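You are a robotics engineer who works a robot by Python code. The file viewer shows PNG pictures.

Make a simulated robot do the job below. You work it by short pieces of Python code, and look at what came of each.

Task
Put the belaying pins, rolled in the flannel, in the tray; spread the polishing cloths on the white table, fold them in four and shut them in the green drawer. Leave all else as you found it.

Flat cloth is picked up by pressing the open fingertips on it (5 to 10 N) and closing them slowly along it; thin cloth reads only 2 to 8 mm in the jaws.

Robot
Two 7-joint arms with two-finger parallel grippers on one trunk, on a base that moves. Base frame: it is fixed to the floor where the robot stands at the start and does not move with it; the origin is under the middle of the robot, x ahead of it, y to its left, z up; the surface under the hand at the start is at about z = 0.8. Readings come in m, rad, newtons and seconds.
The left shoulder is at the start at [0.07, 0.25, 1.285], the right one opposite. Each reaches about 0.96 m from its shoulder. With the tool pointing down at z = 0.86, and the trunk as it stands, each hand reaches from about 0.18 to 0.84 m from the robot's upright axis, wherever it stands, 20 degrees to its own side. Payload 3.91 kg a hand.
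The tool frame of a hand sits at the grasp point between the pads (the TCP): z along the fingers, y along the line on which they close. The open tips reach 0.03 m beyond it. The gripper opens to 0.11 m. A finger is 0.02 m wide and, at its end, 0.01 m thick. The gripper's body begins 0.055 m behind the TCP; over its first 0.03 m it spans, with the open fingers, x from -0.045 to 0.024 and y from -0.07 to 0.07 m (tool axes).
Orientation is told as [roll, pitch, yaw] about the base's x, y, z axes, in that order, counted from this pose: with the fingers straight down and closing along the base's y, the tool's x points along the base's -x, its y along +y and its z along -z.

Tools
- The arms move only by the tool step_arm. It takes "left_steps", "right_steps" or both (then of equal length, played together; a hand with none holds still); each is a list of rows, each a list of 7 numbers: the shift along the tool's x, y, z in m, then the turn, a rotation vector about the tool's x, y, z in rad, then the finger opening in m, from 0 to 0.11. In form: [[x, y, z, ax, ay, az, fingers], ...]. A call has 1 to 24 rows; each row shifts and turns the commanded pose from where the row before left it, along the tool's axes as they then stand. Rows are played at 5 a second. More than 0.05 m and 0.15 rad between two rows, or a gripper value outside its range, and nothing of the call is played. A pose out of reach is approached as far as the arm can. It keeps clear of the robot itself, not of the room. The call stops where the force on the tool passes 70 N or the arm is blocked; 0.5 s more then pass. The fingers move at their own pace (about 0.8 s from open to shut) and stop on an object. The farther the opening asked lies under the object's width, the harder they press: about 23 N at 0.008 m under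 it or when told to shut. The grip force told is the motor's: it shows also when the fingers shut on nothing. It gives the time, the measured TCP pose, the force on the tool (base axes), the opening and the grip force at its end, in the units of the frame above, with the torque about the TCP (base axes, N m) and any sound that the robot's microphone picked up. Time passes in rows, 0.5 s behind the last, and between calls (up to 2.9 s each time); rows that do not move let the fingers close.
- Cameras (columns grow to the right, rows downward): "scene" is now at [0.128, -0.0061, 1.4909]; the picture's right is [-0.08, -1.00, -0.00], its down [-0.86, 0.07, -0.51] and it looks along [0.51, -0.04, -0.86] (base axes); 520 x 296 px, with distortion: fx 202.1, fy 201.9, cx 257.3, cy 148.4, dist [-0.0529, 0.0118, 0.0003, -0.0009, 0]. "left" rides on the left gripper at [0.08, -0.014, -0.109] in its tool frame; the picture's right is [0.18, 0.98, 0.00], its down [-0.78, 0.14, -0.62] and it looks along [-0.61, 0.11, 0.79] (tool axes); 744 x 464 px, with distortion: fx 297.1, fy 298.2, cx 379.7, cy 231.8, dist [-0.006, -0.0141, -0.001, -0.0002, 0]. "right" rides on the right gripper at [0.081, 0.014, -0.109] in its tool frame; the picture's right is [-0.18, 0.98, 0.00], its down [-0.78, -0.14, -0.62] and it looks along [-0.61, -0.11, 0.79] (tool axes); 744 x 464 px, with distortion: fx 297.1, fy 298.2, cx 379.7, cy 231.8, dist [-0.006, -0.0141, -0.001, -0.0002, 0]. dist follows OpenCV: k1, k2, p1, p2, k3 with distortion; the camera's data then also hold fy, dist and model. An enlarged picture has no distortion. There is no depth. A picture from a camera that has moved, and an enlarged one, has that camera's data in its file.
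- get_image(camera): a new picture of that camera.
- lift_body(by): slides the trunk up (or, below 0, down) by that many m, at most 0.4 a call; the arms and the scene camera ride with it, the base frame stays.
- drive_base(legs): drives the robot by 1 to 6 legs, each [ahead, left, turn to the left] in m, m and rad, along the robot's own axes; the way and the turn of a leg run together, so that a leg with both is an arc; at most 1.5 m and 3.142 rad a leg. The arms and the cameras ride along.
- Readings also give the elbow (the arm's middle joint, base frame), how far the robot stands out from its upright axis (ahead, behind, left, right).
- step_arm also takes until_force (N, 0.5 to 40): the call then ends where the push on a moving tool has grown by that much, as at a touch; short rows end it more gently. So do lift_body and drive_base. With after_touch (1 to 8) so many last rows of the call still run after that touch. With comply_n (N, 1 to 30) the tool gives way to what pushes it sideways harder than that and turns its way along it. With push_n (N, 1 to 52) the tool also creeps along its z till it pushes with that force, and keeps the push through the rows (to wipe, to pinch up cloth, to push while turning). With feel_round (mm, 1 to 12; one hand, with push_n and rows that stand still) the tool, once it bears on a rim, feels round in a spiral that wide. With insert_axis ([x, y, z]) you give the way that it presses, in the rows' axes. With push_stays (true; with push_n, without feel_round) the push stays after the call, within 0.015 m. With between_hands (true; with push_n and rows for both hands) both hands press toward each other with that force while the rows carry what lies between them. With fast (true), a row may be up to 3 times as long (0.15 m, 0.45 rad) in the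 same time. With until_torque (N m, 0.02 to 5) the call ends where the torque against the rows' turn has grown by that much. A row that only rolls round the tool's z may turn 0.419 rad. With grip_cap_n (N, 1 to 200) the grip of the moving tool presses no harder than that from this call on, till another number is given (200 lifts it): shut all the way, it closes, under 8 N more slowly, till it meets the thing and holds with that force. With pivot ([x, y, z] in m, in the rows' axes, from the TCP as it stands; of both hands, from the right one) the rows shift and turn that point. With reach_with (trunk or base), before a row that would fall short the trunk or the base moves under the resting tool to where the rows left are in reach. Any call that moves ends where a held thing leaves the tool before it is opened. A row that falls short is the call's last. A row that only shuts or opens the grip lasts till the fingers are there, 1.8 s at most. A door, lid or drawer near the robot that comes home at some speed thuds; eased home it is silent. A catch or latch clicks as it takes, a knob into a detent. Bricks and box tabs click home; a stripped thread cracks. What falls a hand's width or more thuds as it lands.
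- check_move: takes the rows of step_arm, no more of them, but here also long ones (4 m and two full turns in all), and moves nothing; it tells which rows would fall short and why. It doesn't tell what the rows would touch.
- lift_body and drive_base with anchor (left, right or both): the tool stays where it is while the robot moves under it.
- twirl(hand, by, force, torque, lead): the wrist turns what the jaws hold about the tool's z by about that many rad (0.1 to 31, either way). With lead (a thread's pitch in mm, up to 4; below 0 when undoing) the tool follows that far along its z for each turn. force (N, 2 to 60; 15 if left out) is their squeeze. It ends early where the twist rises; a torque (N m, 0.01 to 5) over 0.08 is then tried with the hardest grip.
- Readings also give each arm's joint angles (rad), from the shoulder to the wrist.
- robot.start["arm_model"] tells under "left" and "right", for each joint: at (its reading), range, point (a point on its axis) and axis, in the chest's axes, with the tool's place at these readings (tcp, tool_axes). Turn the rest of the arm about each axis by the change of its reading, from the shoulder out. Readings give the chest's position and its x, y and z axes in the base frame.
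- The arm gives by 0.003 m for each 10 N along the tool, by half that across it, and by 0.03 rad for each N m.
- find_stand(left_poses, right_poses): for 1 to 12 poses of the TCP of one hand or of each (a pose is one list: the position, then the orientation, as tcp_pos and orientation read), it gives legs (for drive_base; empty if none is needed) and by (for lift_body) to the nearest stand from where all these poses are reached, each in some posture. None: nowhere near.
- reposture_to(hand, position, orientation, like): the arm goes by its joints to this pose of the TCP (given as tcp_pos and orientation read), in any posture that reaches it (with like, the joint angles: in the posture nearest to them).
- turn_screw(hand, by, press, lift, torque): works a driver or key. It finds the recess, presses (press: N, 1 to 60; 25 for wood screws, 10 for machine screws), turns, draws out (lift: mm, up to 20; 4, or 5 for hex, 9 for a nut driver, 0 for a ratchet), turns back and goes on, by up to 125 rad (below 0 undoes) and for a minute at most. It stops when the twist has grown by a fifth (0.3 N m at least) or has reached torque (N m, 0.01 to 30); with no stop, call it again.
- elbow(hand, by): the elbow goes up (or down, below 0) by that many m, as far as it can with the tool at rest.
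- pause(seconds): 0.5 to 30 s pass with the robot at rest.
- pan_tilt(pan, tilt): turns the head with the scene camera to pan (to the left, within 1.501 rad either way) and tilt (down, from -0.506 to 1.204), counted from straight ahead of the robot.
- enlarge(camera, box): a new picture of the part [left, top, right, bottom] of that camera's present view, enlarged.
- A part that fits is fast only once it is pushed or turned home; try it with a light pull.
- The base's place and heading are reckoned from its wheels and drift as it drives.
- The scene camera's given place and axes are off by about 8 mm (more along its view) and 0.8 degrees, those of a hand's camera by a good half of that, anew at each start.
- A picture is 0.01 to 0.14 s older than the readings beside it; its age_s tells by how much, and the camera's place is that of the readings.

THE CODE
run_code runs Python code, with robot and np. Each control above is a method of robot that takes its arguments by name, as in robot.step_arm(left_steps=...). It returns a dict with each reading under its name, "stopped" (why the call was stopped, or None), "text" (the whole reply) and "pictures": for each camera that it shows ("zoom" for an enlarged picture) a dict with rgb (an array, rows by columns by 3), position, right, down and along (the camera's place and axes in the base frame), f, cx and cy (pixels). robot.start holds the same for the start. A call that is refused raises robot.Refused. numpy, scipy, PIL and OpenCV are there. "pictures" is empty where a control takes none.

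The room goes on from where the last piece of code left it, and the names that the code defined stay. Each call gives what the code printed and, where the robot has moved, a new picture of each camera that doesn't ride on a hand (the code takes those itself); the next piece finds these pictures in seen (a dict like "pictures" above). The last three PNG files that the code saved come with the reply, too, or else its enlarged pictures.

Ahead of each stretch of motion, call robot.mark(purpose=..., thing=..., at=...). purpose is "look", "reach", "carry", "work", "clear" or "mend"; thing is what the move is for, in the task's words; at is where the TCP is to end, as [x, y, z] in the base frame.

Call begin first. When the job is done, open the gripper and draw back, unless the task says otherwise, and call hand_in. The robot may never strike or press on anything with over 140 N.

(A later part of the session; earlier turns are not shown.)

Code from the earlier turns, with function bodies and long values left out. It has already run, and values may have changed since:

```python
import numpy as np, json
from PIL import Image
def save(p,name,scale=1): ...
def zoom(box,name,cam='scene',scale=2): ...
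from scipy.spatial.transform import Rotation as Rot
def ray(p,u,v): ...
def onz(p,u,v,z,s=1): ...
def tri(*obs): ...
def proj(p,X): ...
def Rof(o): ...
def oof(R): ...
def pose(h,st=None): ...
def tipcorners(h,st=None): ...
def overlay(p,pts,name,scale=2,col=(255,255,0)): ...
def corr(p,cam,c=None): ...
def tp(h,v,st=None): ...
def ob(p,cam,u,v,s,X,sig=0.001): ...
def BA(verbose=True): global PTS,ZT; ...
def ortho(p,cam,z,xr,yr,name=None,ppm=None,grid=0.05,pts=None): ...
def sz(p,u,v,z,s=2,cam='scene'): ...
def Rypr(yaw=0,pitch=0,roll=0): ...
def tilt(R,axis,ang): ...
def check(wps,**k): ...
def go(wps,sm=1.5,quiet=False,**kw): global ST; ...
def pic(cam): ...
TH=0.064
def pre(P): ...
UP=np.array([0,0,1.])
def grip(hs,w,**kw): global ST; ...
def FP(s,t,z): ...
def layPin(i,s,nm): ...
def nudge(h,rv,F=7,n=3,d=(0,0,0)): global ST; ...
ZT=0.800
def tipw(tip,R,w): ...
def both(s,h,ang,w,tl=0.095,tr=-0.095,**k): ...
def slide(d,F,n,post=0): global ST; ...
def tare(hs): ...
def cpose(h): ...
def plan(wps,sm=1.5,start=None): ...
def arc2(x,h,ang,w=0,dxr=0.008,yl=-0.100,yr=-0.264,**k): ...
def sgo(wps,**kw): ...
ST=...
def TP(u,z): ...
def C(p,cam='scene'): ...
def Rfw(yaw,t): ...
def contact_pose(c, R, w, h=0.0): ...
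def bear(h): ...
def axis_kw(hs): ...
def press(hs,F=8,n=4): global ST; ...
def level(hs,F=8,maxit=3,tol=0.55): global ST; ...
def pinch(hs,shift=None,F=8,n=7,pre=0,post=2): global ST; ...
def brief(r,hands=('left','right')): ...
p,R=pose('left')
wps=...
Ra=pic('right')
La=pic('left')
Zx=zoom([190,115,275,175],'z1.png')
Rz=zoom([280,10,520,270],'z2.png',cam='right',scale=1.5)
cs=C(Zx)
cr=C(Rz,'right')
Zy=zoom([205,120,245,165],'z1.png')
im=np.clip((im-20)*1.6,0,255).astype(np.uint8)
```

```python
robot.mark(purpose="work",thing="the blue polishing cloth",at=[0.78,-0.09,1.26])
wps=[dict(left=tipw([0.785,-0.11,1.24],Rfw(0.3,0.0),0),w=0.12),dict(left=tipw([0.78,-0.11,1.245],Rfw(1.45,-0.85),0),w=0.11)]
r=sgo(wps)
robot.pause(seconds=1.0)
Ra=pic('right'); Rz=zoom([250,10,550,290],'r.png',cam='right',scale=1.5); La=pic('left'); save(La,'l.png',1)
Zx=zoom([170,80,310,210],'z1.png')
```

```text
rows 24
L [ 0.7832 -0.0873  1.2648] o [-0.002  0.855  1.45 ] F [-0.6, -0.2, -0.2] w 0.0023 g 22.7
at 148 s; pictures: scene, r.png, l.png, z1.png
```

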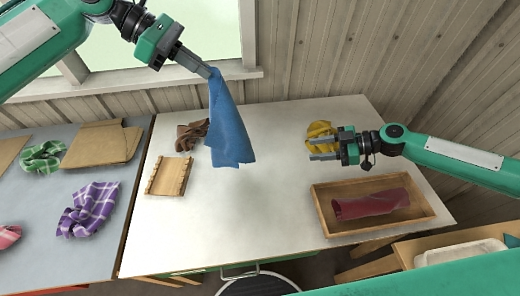

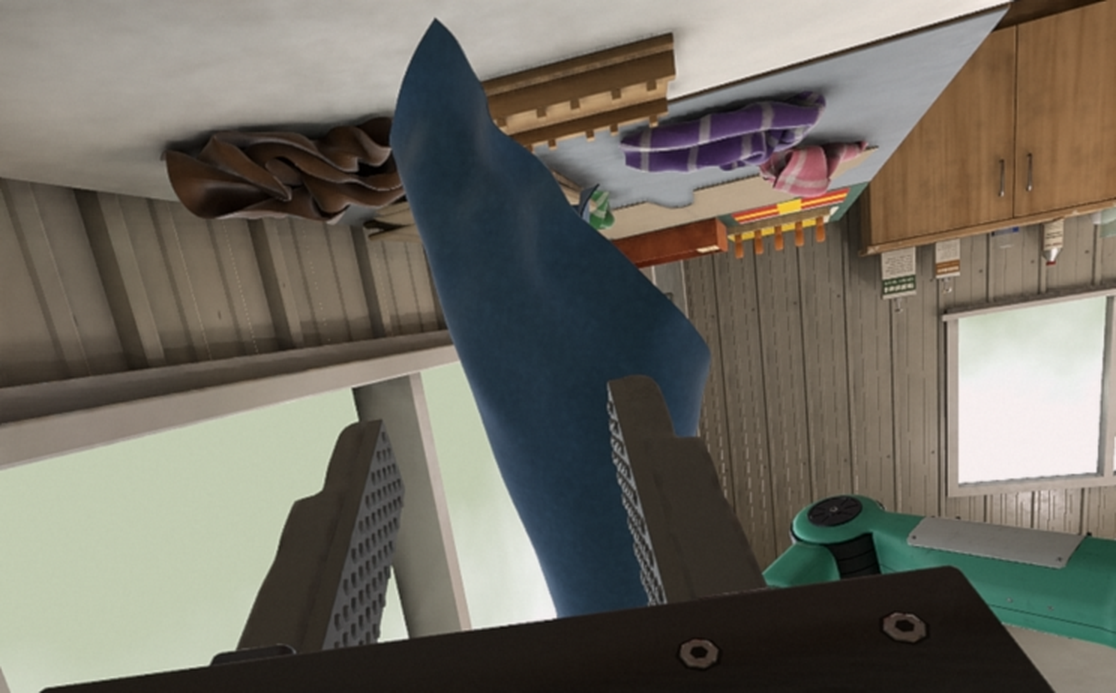

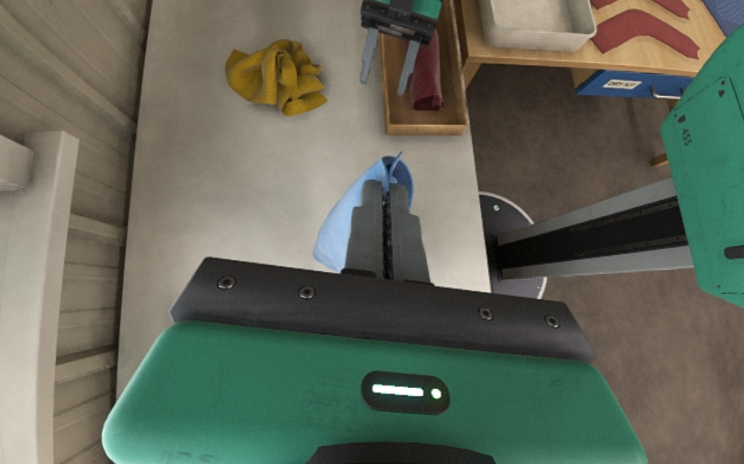

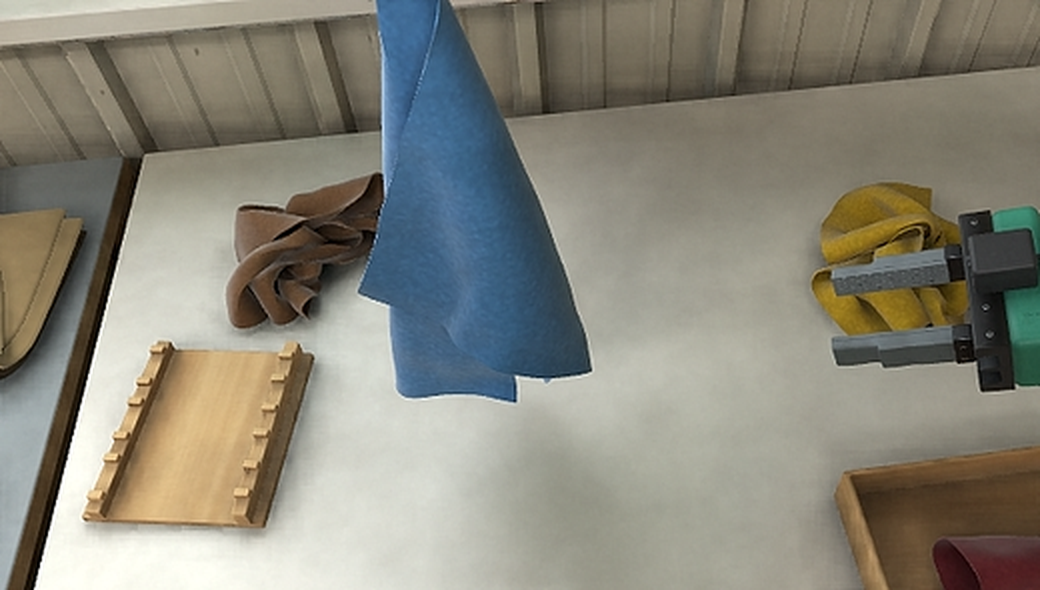

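```python
Zx2=zoom([180,60,290,180],'z1.png')
Rz=zoom([250,10,550,290],'r.png',cam='right',scale=1.5)
Lz=zoom([290,120,470,290],'l.png',cam='left',scale=1.5)
print(robot.get_image(camera='scene')['text'])
```

```text
taken
at 151 s; pictures: z1.png, r.png, l.png
```

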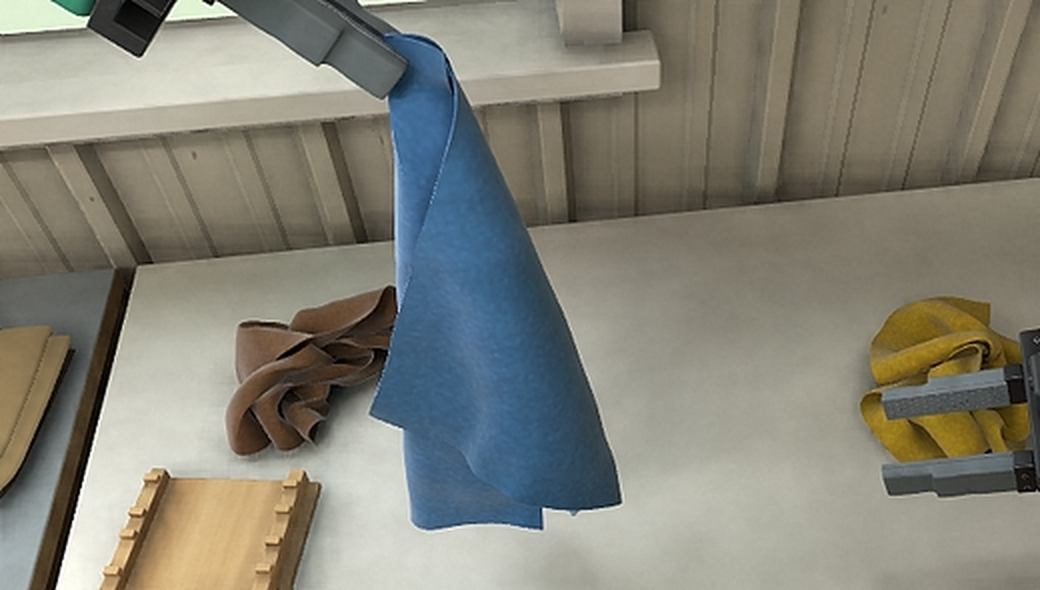

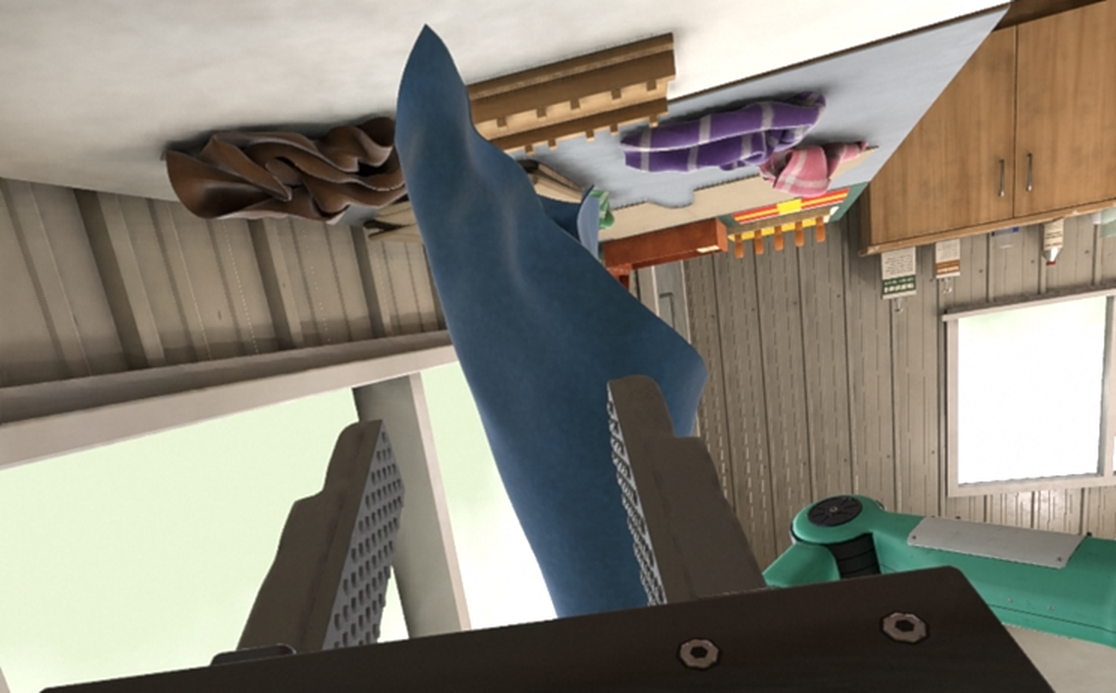

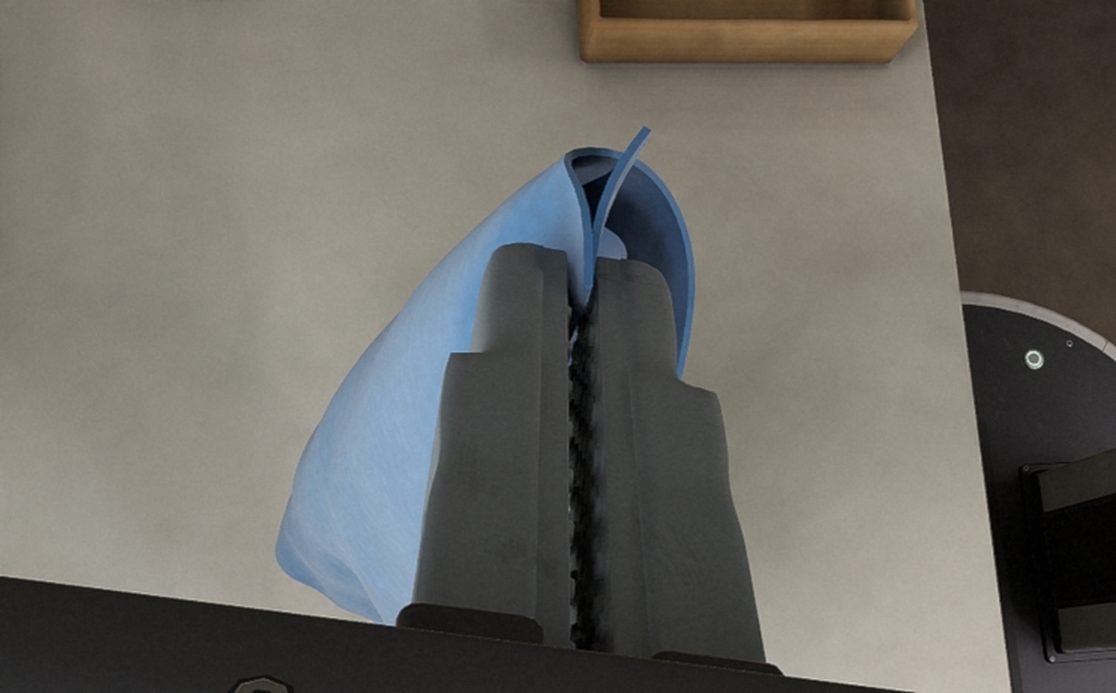

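```python
cs=C(Zx2); cr=C(Rz,'right')
print('C',tri((cs,543,528,2),(cr,591,187,1.5)))
print('D',tri((cs,575,516,2),(cr,426,25,1.5)))
print('lobe',tri((cs,415,526,2),(cr,560,203,1.5)))
for uv in [(470,463),(500,497),(540,505),(620,503)]:
    print(uv,[ (tri((cs,*uv,2),(cr,*b,1.5))[0].round(3).tolist(),tri((cs,*uv,2),(cr,*b,1.5))[1][0]) for b in [(705,365),(625,290),(540,200),(475,130)]])
for z in (1.0,1.02,1.04): print('B',sz(Zx2,370,414,z),np.linalg.norm(sz(Zx2,370,414,z)-[0.78,-0.115,1.25]))
print(ST['left_joint angles'])
_=zoom([370,60,450,150],'r.png',cam='right',scale=1.5)
```

```text
C (array([ 0.7556, -0.1431,  0.9203]), [0.002, 0.002])
D (array([ 0.815 , -0.1628,  0.8443]), [0.0028, 0.0028])
lobe (array([ 0.7824, -0.0523,  0.9068]), [0.0101, 0.0101])
(470, 463) [([0.724, -0.108, 1.019], 0.0114), ([0.761, -0.1, 0.974], 0.0095), ([0.802, -0.091, 0.919], 0.0093), ([0.834, -0.084, 0.876], 0.0093)]
(500, 497) [([0.715, -0.125, 1.012], 0.0016), ([0.749, -0.119, 0.968], 0.0011), ([0.787, -0.113, 0.916], 0.0024), ([0.816, -0.108, 0.875], 0.0032)]
(540, 505) [([0.713, -0.148, 1.009], 0.0005), ([0.744, -0.145, 0.967], 0.0032), ([0.779, -0.141, 0.919], 0.0046), ([0.805, -0.139, 0.882], 0.0055)]
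(620, 503) [([0.712, -0.195, 1.006], 0.0005), ([0.739, -0.196, 0.969], 0.0018), ([0.768, -0.197, 0.929], 0.0029), ([0.789, -0.198, 0.897], 0.0036)]
B [ 0.7967 -0.0392  1.    ] 0.26177129816504396
B [ 0.7798 -0.0452  1.02  ] 0.24037174464099167
B [ 0.763  -0.0511  1.04  ] 0.22016328908937502
[1.513, 0.691, -1.21, 1.778, 2.121, -1.215, 2.454]
at 151 s; pictures: r.png
```

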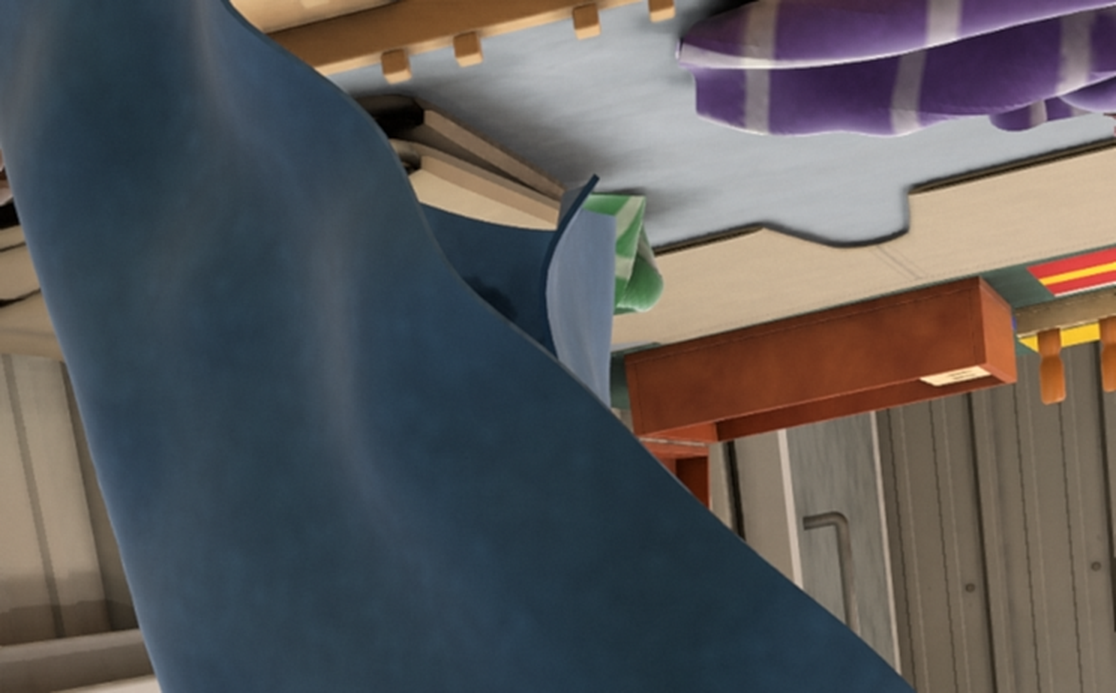

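```python
RC=Rfw(1.05,1.40); tC=np.array([0.762,-0.119,0.932])
robot.mark(purpose="reach",thing="the blue polishing cloth's second corner",at=tipw(tC,RC,0)[0].tolist())
r=sgo([dict(right=tipw(tC-RC[:,2]*0.11,RC,0.034)),dict(right=tipw(tC-RC[:,2]*0.055,RC,0.034),v=0.025)])
Ra=pic('right'); save(Ra,'r.png',1.5)
Zx=zoom([190,120,320,210],'z1.png')
```

```text
rows 8
R [ 0.7198 -0.1909  0.9462] o [-0.009 -1.403  1.065] F [1.2, -2.2, 1.2] w 0.034 g 0.0
at 154 s; pictures: scene, r.png, z1.png
```

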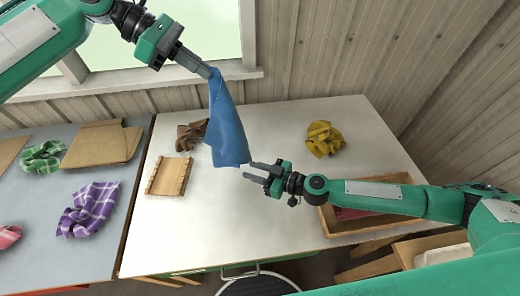

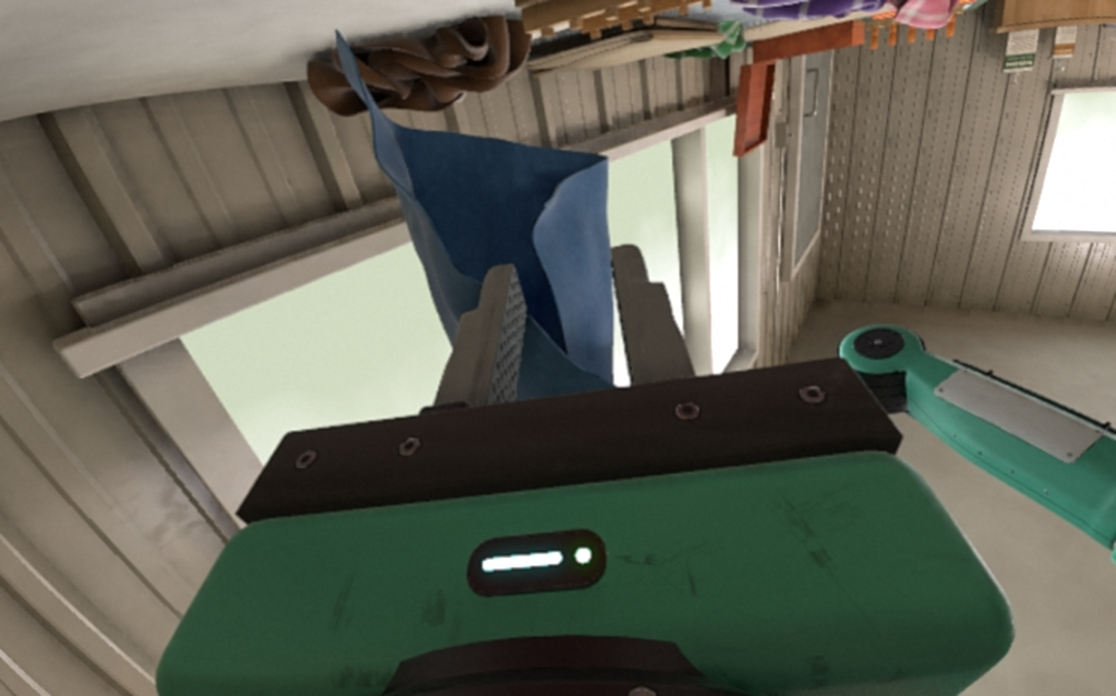

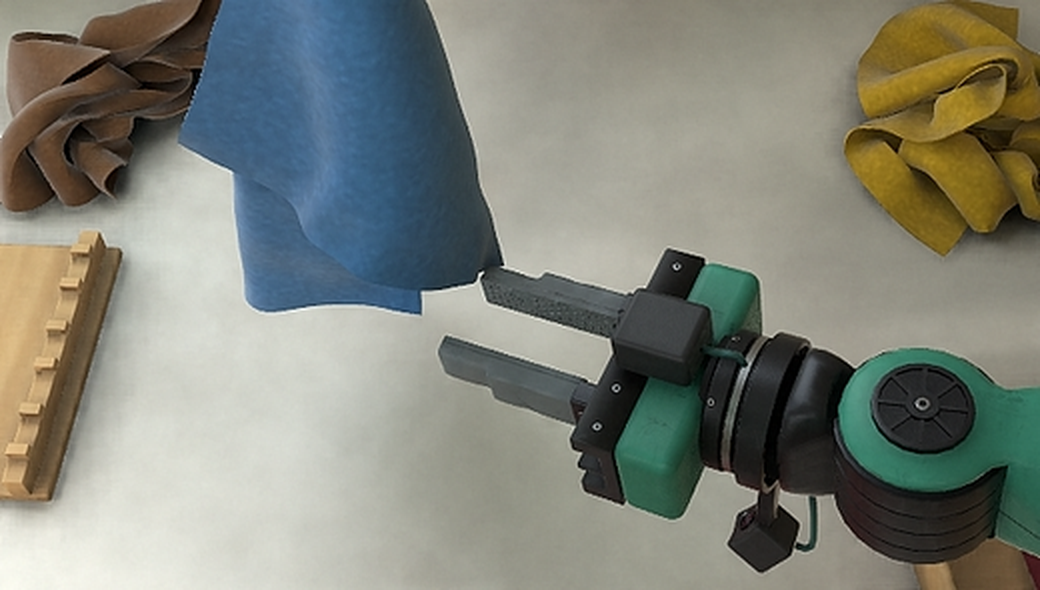

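```python
Cc,e=tri((C(Zx),422,314,2),(C(Ra,'right'),556,187,1.5)); print(Cc,e)
p,R=pose('right'); print('in tool',R.T@(Cc-p))
if max(e)<0.005 and np.linalg.norm(Cc-[0.7556,-0.143,0.92])<0.02:
    tC=Cc+RC[:,2]*0.024+UP*0.015+np.array([-0.003,0.003,0])
    robot.mark(purpose="reach",thing="the blue polishing cloth's second corner",at=tipw(tC,RC,0)[0].tolist())
    go([dict(right=tipw(tC,RC,0.034),v=0.018)])
    Ra=pic('right'); save(Ra,'r0.png',1)
    grip('right',0.0)
    Ra=pic('right'); save(Ra,'r.png',1)
    Zx=zoom([190,120,320,210],'z1.png')
```

```text
[ 0.7505 -0.1425  0.9153] [0.0031, 0.0031]
in tool [ 0.0209 -0.0028  0.0616]
rows 5
R [ 0.7452 -0.1453  0.9314] o [ 0.039 -1.402  1.009] F [0.8, -2.5, 1.5] w 0.034 g 0.1
R [ 0.7452 -0.1448  0.9313] o [ 0.042 -1.4    1.005] F [0.9, -2.4, 1.2] w 0.0021 g 23.1
at 157 s; pictures: scene, r0.png, r.png, z1.png
```

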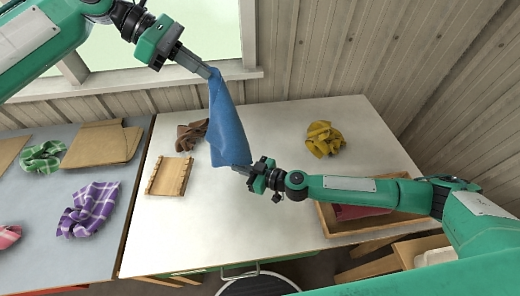

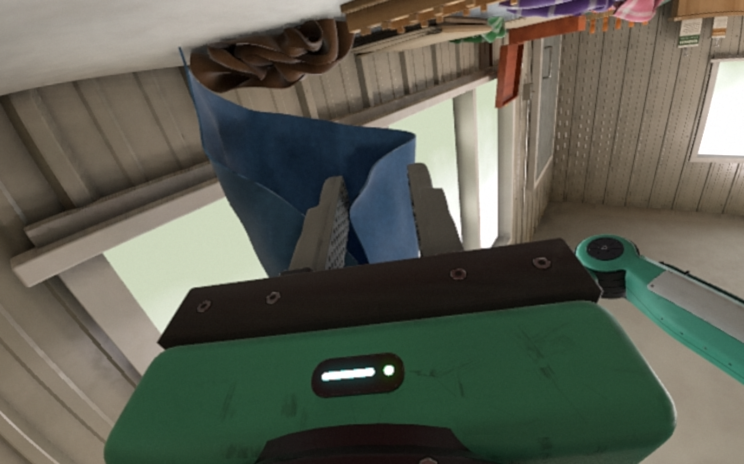

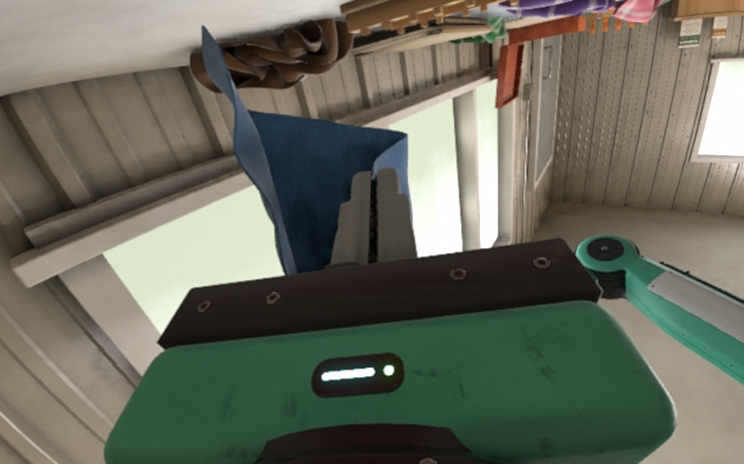

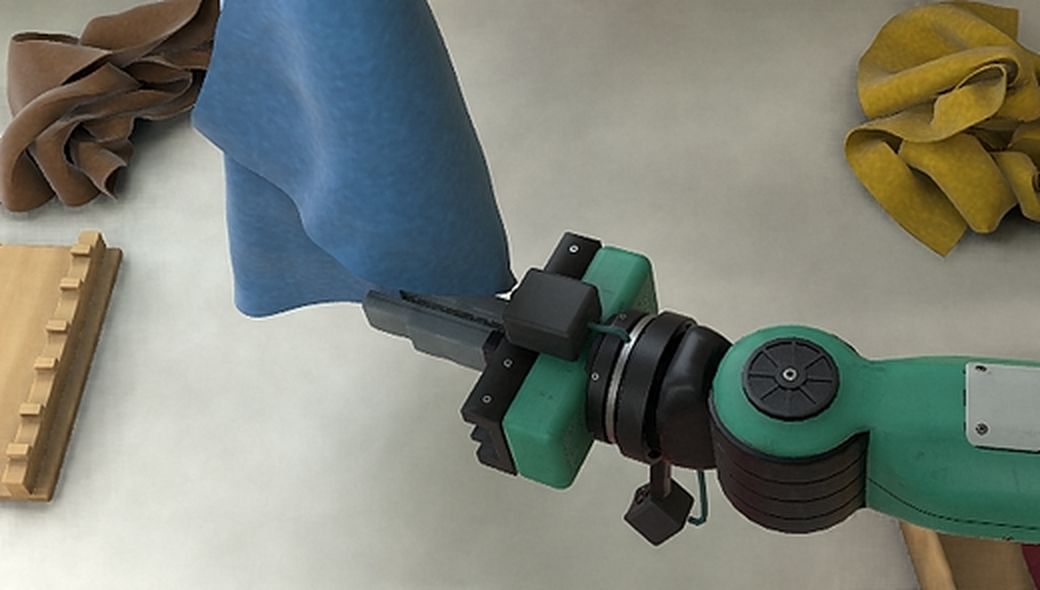

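```python
def tipof(h):
    p,R=pose(h); return p+R[:,2]*0.03
tl0,tr0=tipof('left'),tipof('right'); print(tl0,tr0,np.linalg.norm(tl0-tr0))
tx=np.array([np.cos(TH),np.sin(TH),0]); ty=np.array([-np.sin(TH),np.cos(TH),0])
def AC(M,phi,L,Rl,Rr,**k):
    d=tx*np.sin(phi)+UP*np.cos(phi); M=np.array(M)
    return dict(left=tipw(M+d*L/2,Rl,0),right=tipw(M-d*L/2,Rr,0),**k)
for yl in (2.9,2.6,2.3):
    wps=[AC([0.745,-0.085,1.09],0.5,0.305,Rfw(1.45+(yl-1.45)*.33,-0.7),Rfw(0.65,1.0),v=0.03),
         AC([0.725,-0.06,1.11],1.05,0.305,Rfw(1.45+(yl-1.45)*.66,-0.5),Rfw(0.3,0.5),v=0.03),
         AC([0.715,-0.04,1.125],np.pi/2,0.31,Rfw(yl,-0.3),Rfw(TH,0.0),v=0.03)]
    print(yl); check(wps)
```

```text
[ 0.7808 -0.1093  1.2448] [ 0.76   -0.1192  0.9262] 0.31944307251289084
2.9
rows 14
left hand would fall short: row 10, 11, 12, 13, 14 (row 10: joint 3, 7 at its end (1 is at the shoulder); short by 0.015 m and 0.14 rad; another posture of the arm reaches the last pose; with reach_with the robot looks for a place from which the rows are in reach)
right hand would fall short: row 4, 5, 6, 7, 8, 9, 10, 11, 12, 13, 14 (row 4: joint 5 at its end (1 is at the shoulder); short by 0.013 m and 0.07 rad; another posture of the arm reaches the last pose; with reach_with the robot looks for a place from which the rows are in reach)
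2.6
rows 14
left hand would fall short: row 12, 13, 14 (row 12: joint 3, 7 at its end (1 is at the shoulder); short by 0.016 m and 0.122 rad; another posture of the arm reaches the last pose; with reach_with the robot looks for a place from which the rows are in reach)
right hand would fall short: row 4, 5, 6, 7, 8, 9, 10, 11, 12, 13, 14 (row 4: joint 5 at its end (1 is at the shoulder); short by 0.013 m and 0.07 rad; another posture of the arm reaches the last pose; with reach_with the robot looks for a place from which the rows are in reach)
2.3
rows 14
right hand would fall short: row 4, 5, 6, 7, 8, 9, 10, 11, 12, 13, 14 (row 4: joint 5 at its end (1 is at the shoulder); short by 0.013 m and 0.07 rad; another posture of the arm reaches the last pose; with reach_with the robot looks for a place from which the rows are in reach)
at 160 s; pictures: scene
```

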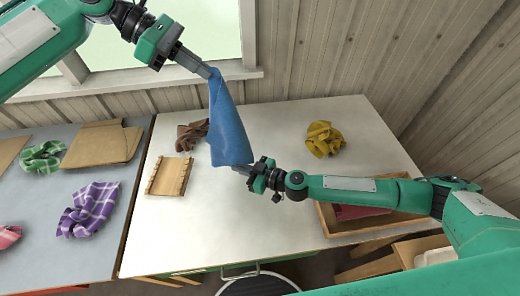

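```python
AM=robot.start['arm_model']
def fk(h,q,st=None,full=False):
    st=st or ST; m=AM[h]; R=np.eye(3); t=np.zeros(3); P=[];A=[]
    for i in range(7):
        a=np.array(m['axis'][i]); p=np.array(m['point'][i]); P.append(R@p+t); A.append(R@a)
        Ri=Rot.from_rotvec(a*(q[i]-m['at'][i])).as_matrix()
        t=R@(p-Ri@p)+t; R=R@Ri
    Cx=np.array(st['chest axes']).T; c=np.array(st['chest position'])
    pos=Cx@(R@np.array(m['tcp'])+t)+c; Rt=Cx@R@np.array(m['tool_axes']).T
    if full: return pos,Rt,[Cx@p+c for p in P],[Cx@a for a in A]
    return pos,Rt
def ik(h,pos,Rt,q0,st=None,it=60,margin=0.03):
    q=np.array(q0,float); lo,hi=np.array(AM[h]['range']).T; lo=lo+margin; hi=hi-margin
    for _ in range(it):
        p,R,P,A=fk(h,q,st,True)
        e=np.concatenate([pos-p,0.3*Rot.from_matrix(Rt@R.T).as_rotvec()])
        if np.linalg.norm(e)<3e-4: break
        J=np.array([np.concatenate([np.cross(A[i],p-P[i]),0.3*A[i]]) for i in range(7)]).T
        act=np.ones(7)
        for k in range(3):
            Ja=J*act; dq=Ja.T@np.linalg.solve(Ja@Ja.T+1e-4*np.eye(6),e)
            bad=((q>=hi-1e-6)&(dq>0))|((q<=lo+1e-6)&(dq<0))
            if not bad.any(): break
            act[bad]=0
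        n=np.abs(dq).max(); dq*=min(1,0.2/max(n,1e-9)); q=np.clip(q+dq,lo,hi)
    return q,np.linalg.norm(e)
def track(wps,sm=1.5,show=3):
    _,ab=plan(wps,sm=sm); out={}
    for h,(P,Rs,W) in ab.items():
        q=np.array(ST[h+'_joint angles'])
        for i in range(1,len(P)):
            q,e=ik(h,P[i],Rs[i],q)
            if show and (i%show==0 or i==len(P)-1 or e>0.003): print(h[0],i,q.round(2),round(e,4))
        out[h]=q
    return out
for h in('left','right'): print(h,ST[h+'_joint angles'],ST[h+'_elbow'],fk(h,ST[h+'_joint angles'])[0],pose(h)[0])
track(wps,show=2)
```

```text
left [1.511, 0.689, -1.21, 1.78, 2.119, -1.215, 2.452] [0.5931, 0.3419, 1.273] [ 0.7787 -0.0876  1.2661] [ 0.7835 -0.0868  1.2645]
right [0.663, 0.721, -1.4, 1.946, 2.396, 0.253, -1.569] [0.539, -0.654, 1.039] [ 0.7425 -0.1454  0.9332] [ 0.7452 -0.1448  0.9313]
l 2 [ 1.53  0.7  -1.24  1.77  2.06 -1.2   2.52] 0.0
l 4 [ 1.58  0.72 -1.3   1.78  1.97 -1.19  2.66] 0.0
l 6 [ 1.62  0.71 -1.36  1.77  1.87 -1.19  2.79] 0.0
l 8 [ 1.65  0.7  -1.42  1.75  1.79 -1.22  2.92] 0.0
l 10 [ 2.    0.64 -1.93  1.73  1.98 -0.98  2.97] 0.0001
l 12 [ 2.25  0.43 -2.37  1.71  2.26 -0.75  2.96] 0.0001
l 14 [ 2.3   0.32 -2.52  1.69  2.39 -0.68  2.97] 0.0003
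r 2 [ 0.85  0.69 -1.63  2.08  2.68  0.61 -1.69] 0.0
r 4 [ 1.14  0.54 -1.97  2.23  2.83  1.15 -1.53] 0.023
r 5 [-0.13  0.01 -0.79  2.27  2.83  1.21 -2.97] 0.0217
r 6 [-0.09 -0.08 -0.8   2.31  2.83  1.44 -2.97] 0.002
r 8 [-0.05 -0.31 -0.89  2.31  2.61  1.85 -2.95] 0.0
r 9 [-0.04 -0.37 -0.93  2.28  2.52  1.98 -2.91] 0.0139
r 10 [-0.07 -0.37 -0.95  2.28  2.5   1.98 -2.85] 0.0563
r 11 [-0.09 -0.37 -0.95  2.29  2.52  1.98 -2.79] 0.0993
r 12 [-0.12 -0.37 -0.96  2.3   2.54  1.98 -2.71] 0.1417
r 13 [-0.15 -0.37 -0.96  2.3   2.58  1.98 -2.63] 0.1796
r 14 [-0.15 -0.37 -0.96  2.3   2.6   1.98 -2.6 ] 0.1935
at 160 s; pictures: none, as the robot has not moved
```

```python
yl=2.35
wps=[AC([0.765,-0.105,1.087],0.2,0.31,Rfw(1.55,-0.8),Rfw(1.5,1.15),v=0.03),
     AC([0.745,-0.085,1.09],0.6,0.305,Rfw(1.8,-0.7),Rfw(1.35,0.6),v=0.03),
     AC([0.728,-0.06,1.11],1.1,0.305,Rfw(2.1,-0.5),Rfw(0.75,0.2),v=0.03),
     AC([0.72,-0.04,1.125],np.pi/2,0.31,Rfw(yl,-0.3),Rfw(TH+0.1,0.0),v=0.03)]
check(wps); track(wps,show=3)
```

```text
rows 19
right hand would fall short: row 8, 9, 10, 11, 12, 13, 14, 15, 16, 17 (row 8: joint 3, 5 at its end (1 is at the shoulder); short by 0.004 m and 0.035 rad; another posture of the arm reaches the last pose; with reach_with the robot looks for a place from which the rows are in reach)
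l 3 [ 1.53  0.69 -1.23  1.77  2.08 -1.21  2.5 ] 0.0001
l 6 [ 1.56  0.7  -1.28  1.77  1.99 -1.18  2.62] 0.0
l 9 [ 1.6   0.72 -1.35  1.77  1.86 -1.15  2.8 ] 0.0
l 12 [ 1.73  0.7  -1.55  1.76  1.82 -1.11  2.97] 0.0001
l 15 [ 2.21  0.51 -2.26  1.73  2.19 -0.76  2.97] 0.0001
l 18 [ 2.32  0.3  -2.54  1.68  2.43 -0.67  2.97] 0.0018
l 19 [ 2.3   0.3  -2.54  1.67  2.44 -0.69  2.97] 0.0061
r 3 [ 1.05  0.73 -1.73  1.92  2.62  0.07 -1.61] 0.0
r 6 [ 1.65  0.5  -2.29  2.03  2.83  0.18 -1.4 ] 0.0
r 8 [ 2.    0.14 -2.54  2.13  2.83  0.29 -0.92] 0.0189
r 9 [ 2.15 -0.02 -2.54  2.14  2.83  0.21 -0.64] 0.0404
r 10 [ 2.4  -0.28 -2.54  2.2   2.83  0.21 -0.22] 0.0342
r 11 [ 2.48 -0.37 -2.54  2.22  2.83  0.19 -0.01] 0.012
r 12 [ 2.54 -0.37 -2.5   2.21  2.83  0.08  0.13] 0.0133
r 13 [ 2.61 -0.37 -2.44  2.19  2.83 -0.08  0.3 ] 0.0192
r 14 [ 2.67 -0.37 -2.38  2.16  2.83 -0.21  0.47] 0.0184
r 15 [ 2.7  -0.37 -2.33  2.14  2.83 -0.32  0.63] 0.0102
r 18 [ 2.71 -0.29 -2.22  2.03  2.83 -0.63  1.06] 0.0
r 19 [ 2.71 -0.28 -2.21  2.02  2.83 -0.67  1.11] 0.0001
at 160 s; pictures: scene
```

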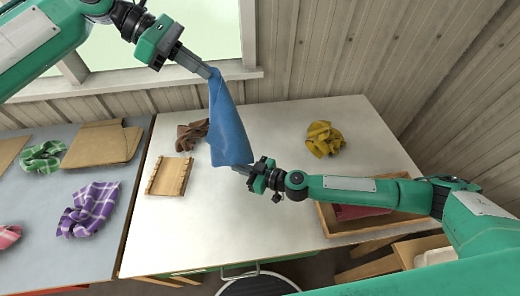

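```python
fin=AC([0.72,-0.04,1.125],np.pi/2,0.31,Rfw(2.3,-0.3),Rfw(TH+0.15,0.0))
q0=np.array(ST['right_joint angles'])
qf,e=ik('right',fin['right'][0],fin['right'][1],[0.9,0.6,-1.2,2.1,1.6,-1.6,1.2]); print(qf.round(2),e)
off=pose('right')[0]-fk('right',q0)[0]
wps=[]
for s in (0.15,0.3,0.45,0.6,0.8,1.0):
    q=q0+(qf-q0)*s
    q[5]=q0[5]+(qf[5]-q0[5])*min(1,s**0.8)
    p,R=fk('right',q); p=p+off*(1-s); tr=p+R[:,2]*0.03
    tl=tl0+(fin['left'][0]+fin['left'][1][:,2]*0.03-tl0)*s
    d=tl-tr; L=np.linalg.norm(d); tl=tr+d/L*0.308
    print(s,tr.round(3),oof(R).round(2),R[:,2].round(2),tl.round(3),round(L,3))
    wps.append(dict(right=(p,R,0),left=tipw(tl,Rfw(1.45+(2.3-1.45)*s,-0.85+0.55*s),0),v=0.03))
check(wps); track(wps,show=3)
```

```text
[ 1.38 -0.02 -1.26  2.02  1.53 -1.93  1.87] 0.00013024868699687079
0.15 [ 0.669 -0.036  1.004] [ 1.38 -1.21  0.19] [-0.02  1.   -0.07] [ 0.816 -0.108  1.265] 0.263
0.3 [ 0.595 -0.008  1.049] [ 1.35 -0.91  0.59] [-0.4   0.91 -0.13] [ 0.832 -0.094  1.226] 0.278
0.45 [ 0.543 -0.007  1.068] [ 1.17 -0.56  0.94] [-0.62  0.71 -0.33] [ 0.818 -0.073  1.189] 0.313
0.6 [ 0.521 -0.02   1.073] [ 0.93 -0.17  1.06] [-0.65  0.48 -0.59] [ 0.812 -0.058  1.165] 0.335
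0.8 [ 0.532 -0.038  1.085] [0.45 0.17 0.79] [-0.42  0.2  -0.89] [ 0.834 -0.045  1.145] 0.331
1.0 [ 0.565 -0.05   1.125] [ 0.   -0.    0.21] [ 0.  0. -1.] [ 0.873 -0.03   1.125] 0.31
rows 26
every row is in reach
l 3 [ 1.56  0.66 -1.23  1.73  2.08 -1.23  2.51] 0.0002
l 6 [ 1.6   0.64 -1.27  1.69  2.02 -1.24  2.59] 0.0002
l 9 [ 1.61  0.67 -1.33  1.72  1.92 -1.2   2.7 ] 0.0
l 12 [ 1.61  0.72 -1.4   1.82  1.82 -1.18  2.86] 0.0
l 15 [ 1.85  0.74 -1.74  1.88  1.86 -1.01  2.97] 0.0
l 18 [ 2.17  0.6  -2.18  1.85  2.08 -0.78  2.97] 0.0
l 21 [ 2.28  0.46 -2.38  1.8   2.23 -0.7   2.97] 0.0
l 24 [ 2.3   0.36 -2.48  1.72  2.34 -0.69  2.97] 0.0
l 26 [ 2.3   0.32 -2.51  1.68  2.39 -0.69  2.97] 0.0001
r 3 [ 0.79  0.69 -1.47  1.96  2.54  0.04 -1.48] 0.0
r 6 [ 0.96  0.6  -1.57  1.96  2.68 -0.21 -1.32] 0.0
r 9 [ 1.25  0.5  -1.76  1.97  2.8  -0.38 -1.04] 0.0
r 12 [ 1.54  0.35 -1.94  1.98  2.83 -0.51 -0.66] 0.0
r 15 [ 1.83  0.2  -2.06  1.99  2.83 -0.59 -0.25] 0.0
r 18 [ 2.11  0.04 -2.15  2.02  2.83 -0.59  0.14] 0.0
r 21 [ 2.36 -0.1  -2.19  2.02  2.83 -0.62  0.52] 0.0
r 24 [ 2.61 -0.23 -2.21  2.04  2.83 -0.62  0.9 ] 0.0
r 26 [ 2.71 -0.28 -2.21  2.02  2.83 -0.66  1.06] 0.0002
at 160 s; pictures: scene
```

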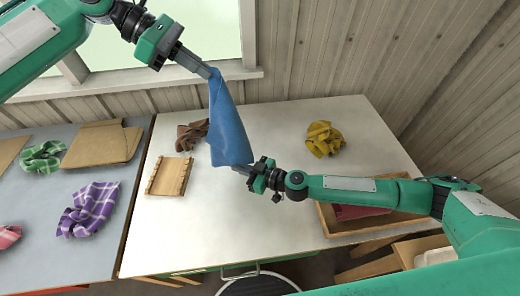

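```python
for w in wps: w['v']=0.036
robot.mark(purpose="work",thing="the blue polishing cloth",at=wps[-1]['right'][0].tolist())
r=sgo(wps)
for h in('left','right'): print(h,ST[h+'_joint angles'],ST[h+'_elbow'])
Ra=pic('right'); save(Ra,'r.png',1); La=pic('left'); save(La,'l.png',1)
Zx=zoom([130,60,330,260],'z1.png')
```

```text
rows 26
L [ 0.8656 -0.024   1.1529] o [-0.002  0.3    2.297] F [-0.5, 0.1, 0.1] w 0.0023 g 23.5
R [ 0.564  -0.0498  1.1531] o [-0.009 -0.003  0.218] F [0.2, 0.2, 0.0] w 0.0019 g 22.8
left [2.293, 0.339, -2.485, 1.702, 2.332, -0.702, 3.016] [0.578, 0.2221, 1.525]
right [2.475, -0.14, -2.046, 2.033, 2.37, -0.82, 1.461] [0.5709, -0.3289, 1.588]
at 167 s; pictures: scene, r.png, l.png, z1.png
```

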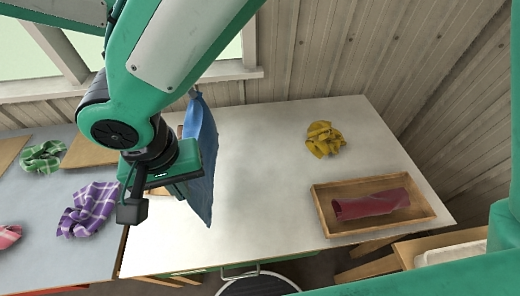

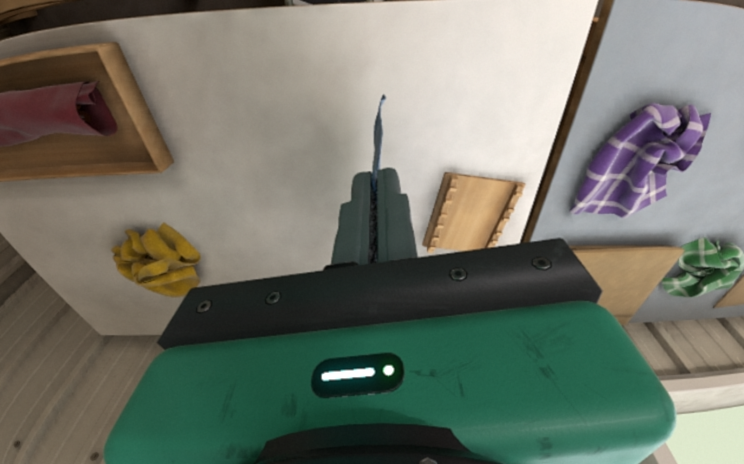

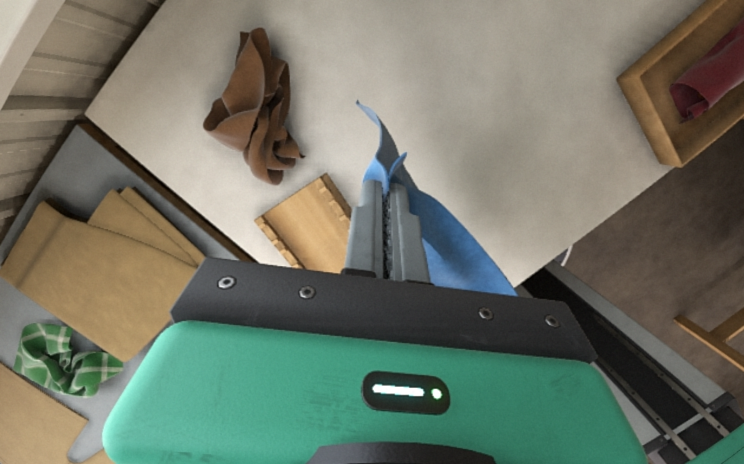

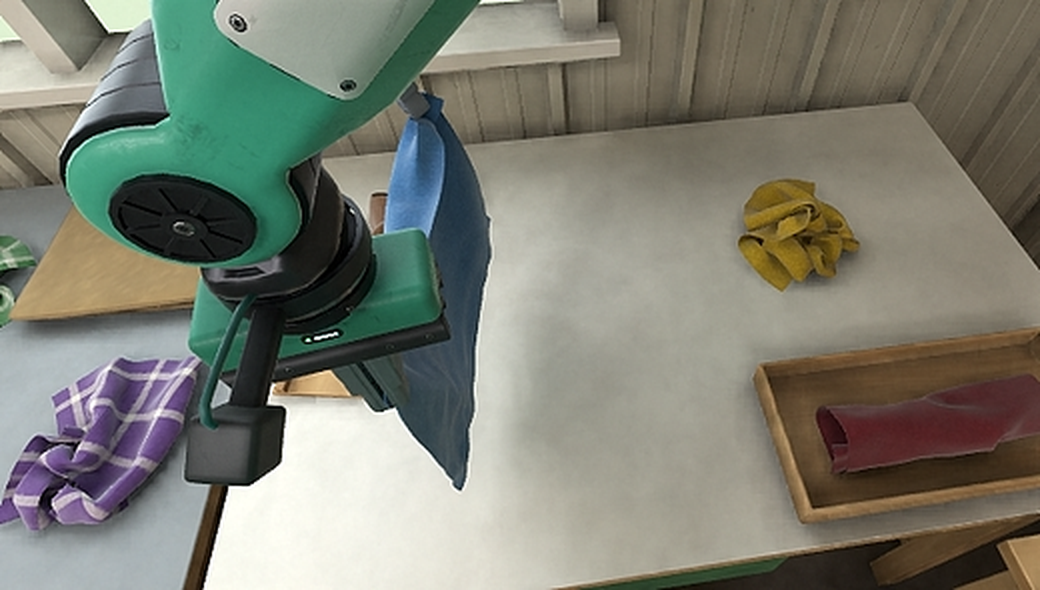

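```python
print('D',tri((C(Zx),460,490,2),(C(Ra,'right'),383,96)),'B',tri((C(Zx),489,218,2),(C(La,'left'),358,101)))
print(tipof('left'),tipof('right'))
def lay(y,h,Rl,Rr,xc=0.715,L=0.312,**k):
    M=np.array([xc,-0.17,ZT+h])+ty*(y+0.17)
    return dict(left=tipw(M+tx*L/2,Rl,0),right=tipw(M-tx*L/2,Rr,0),**k)
for ye in (2.1,1.9,1.7,1.5):
    Rr0=Rfw(TH,0)
    wps=[lay(0.012,0.285,Rfw(2.3,-0.3),Rr0,xc=0.712,v=0.02),lay(-0.03,0.24,Rfw(2.3-(2.3-ye)*.2,-0.25),Rr0,xc=0.712,v=0.02),
         lay(-0.16,0.115,Rfw(2.3-(2.3-ye)*.6,-0.15),tilt(Rr0,tx,0.15),xc=0.712,v=0.028),lay(-0.265,0.025,Rfw(ye,0),tilt(Rr0,tx,0.3),xc=0.712,v=0.025),lay(-0.30,0.008,Rfw(ye,0),tilt(Rr0,tx,0.35),xc=0.712,v=0.015)]
    print(ye); check(wps)
```

```text
D (array([ 0.5756, -0.0455,  0.8852]), [0.0015, 0.0015]) B (array([ 0.9317, -0.0565,  0.8973]), [0.0017, 0.0017])
[ 0.8715 -0.0306  1.1242] [ 0.5641 -0.05    1.1231]
2.1
rows 23
left hand would fall short: row 12 (row 12: joint 3, 7 at its end (1 is at the shoulder); short by 0.01 m and 0.017 rad; the last pose is in reach with the trunk moved by -0.25 m; with reach_with the robot looks for a place from which the rows are in reach)
1.9
rows 23
every row is in reach
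1.7
rows 23
every row is in reach
1.5
rows 23
every row is in reach
at 168 s; pictures: scene
```

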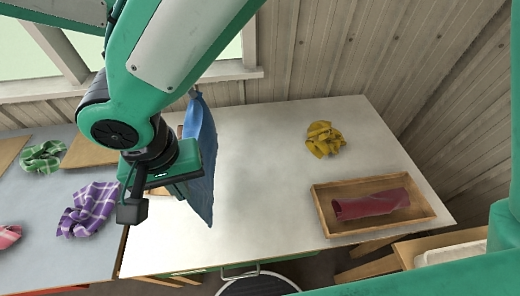

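```python
ye=1.9; k=dict(xc=0.692,L=0.318)
wps=[lay(0.012,0.262,Rfw(2.25,-0.3),Rr0,v=0.025,**k),lay(-0.025,0.215,Rfw(2.2,-0.25),Rr0,v=0.02,**k),
     lay(-0.15,0.10,Rfw(2.03,-0.15),tilt(Rr0,tx,0.15),v=0.028,**k),lay(-0.255,0.028,Rfw(ye,0),tilt(Rr0,tx,0.3),v=0.025,**k),lay(-0.295,0.008,Rfw(ye,0),tilt(Rr0,tx,0.35),v=0.015,**k)]
robot.mark(purpose="work",thing="the blue polishing cloth",at=wps[-1]['right'][0].tolist())
r=sgo(wps)
for h in('left','right'): print(h,ST[h+'_joint angles'],ST[h+'_elbow'])
Ra=pic('right'); save(Ra,'r.png',1); La=pic('left'); save(La,'l.png',1)
Zx=zoom([180,130,340,260],'z1.png')
```

```text
rows 23
L [ 0.8572 -0.2857  0.8392] o [-0.002 -0.001  1.908] F [-1.5, 0.6, 3.3] w 0.0023 g 23.1
R [ 0.5401 -0.3148  0.8366] o [ 0.356 -0.002  0.061] F [1.2, -0.2, 1.9] w 0.0019 g 22.6
left [1.395, -0.262, -2.145, 0.86, 1.791, -1.061, 2.951] [0.6722, -0.0129, 1.2079]
right [1.262, 0.885, -2.246, 2.318, 0.646, -0.766, 1.77] [0.596, -0.7009, 1.1931]
at 173 s; pictures: scene, r.png, l.png, z1.png
```

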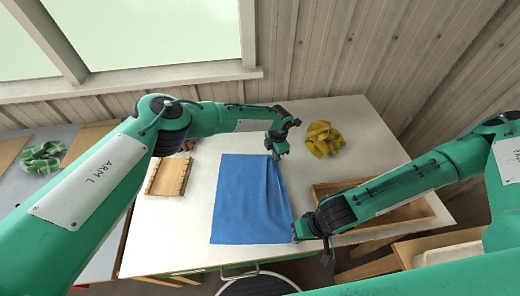

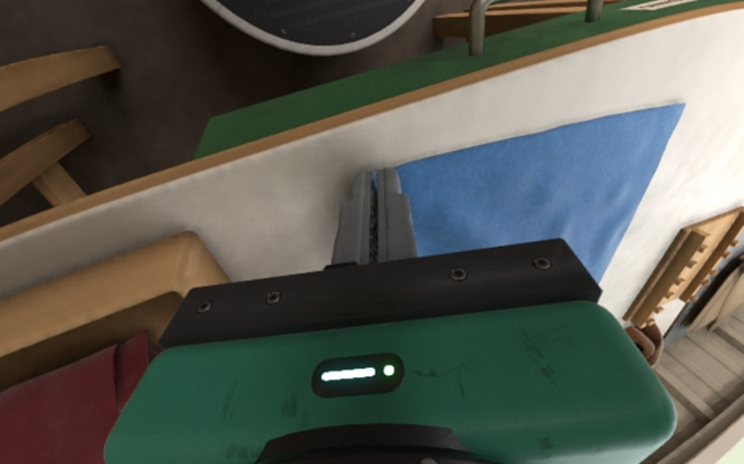

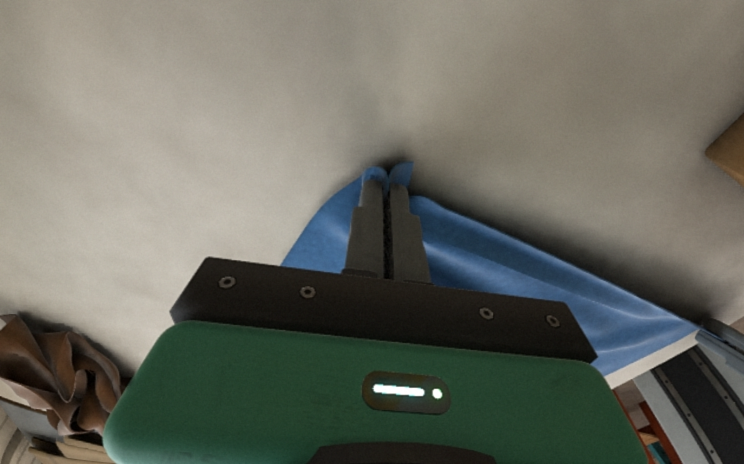

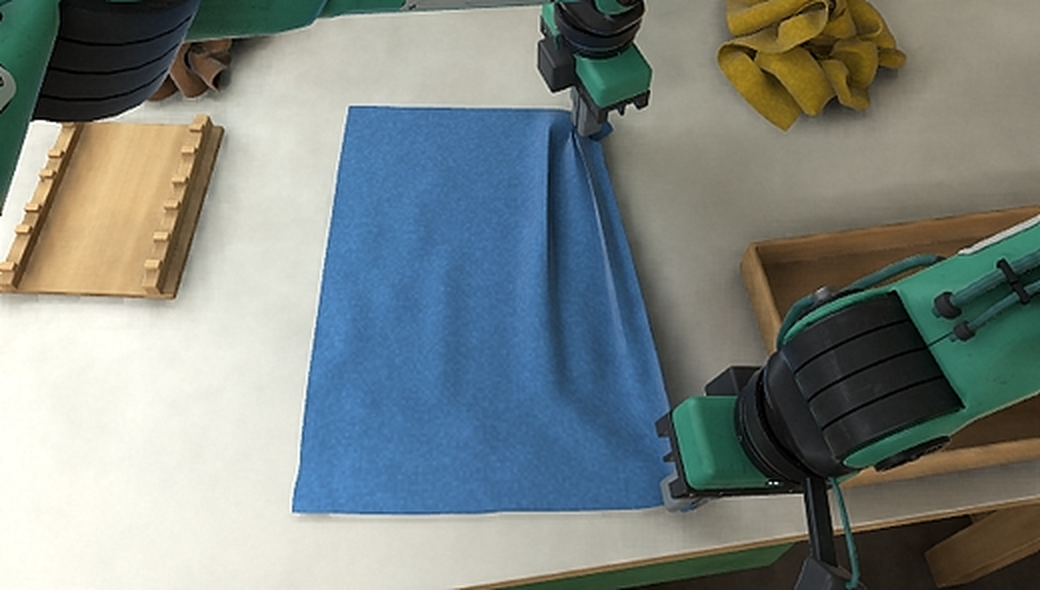

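```python
pl,Rl=pose('left'); pr,Rr=pose('right')
robot.mark(purpose="clear",thing="the blue polishing cloth",at=[0.82,-0.17,0.95])
wps=[dict(left=(pl+UP*0.004,Rl,0.028),right=(pr+UP*0.004-ty*0.006,Rr,0.024),n=3),
     dict(left=(pl+UP*0.045,Rl,0.035),right=(pr+UP*0.05-ty*0.012,Rr,0.035),v=0.02),
     dict(left=([0.83,-0.18,0.97],Rfw(0.9,0.0),0.05),right=([0.56,-0.33,0.93],Rfw(TH,0),0.05))]
r=sgo(wps)
for h in('left','right'): print(h,ST[h+'_joint angles'],ST[h+'_elbow'])
Zx=zoom([180,130,340,260],'z1.png'); ortho(Zx,'scene',0.802,[0.48,0.96],[-0.40,0.04],'z2.png',grid=0.02)
```

```text
rows 15
L [ 0.8323 -0.1783  0.9698] o [0.005 0.001 0.895] F [-0.5, 0.1, 0.0] w 0.0489 g 0.0
R [ 0.5604 -0.3284  0.9292] o [-0.003  0.007  0.063] F [0.1, 0.0, 0.2] w 0.0502 g 0.0
left [1.658, 0.101, -2.023, 1.428, 1.735, -1.148, 2.094] [0.687, 0.1311, 1.3111]
right [1.499, 0.766, -2.145, 2.456, 1.037, -1.237, 1.805] [0.6429, -0.663, 1.2529]
at 178 s; pictures: scene, z1.png, z2.png
```

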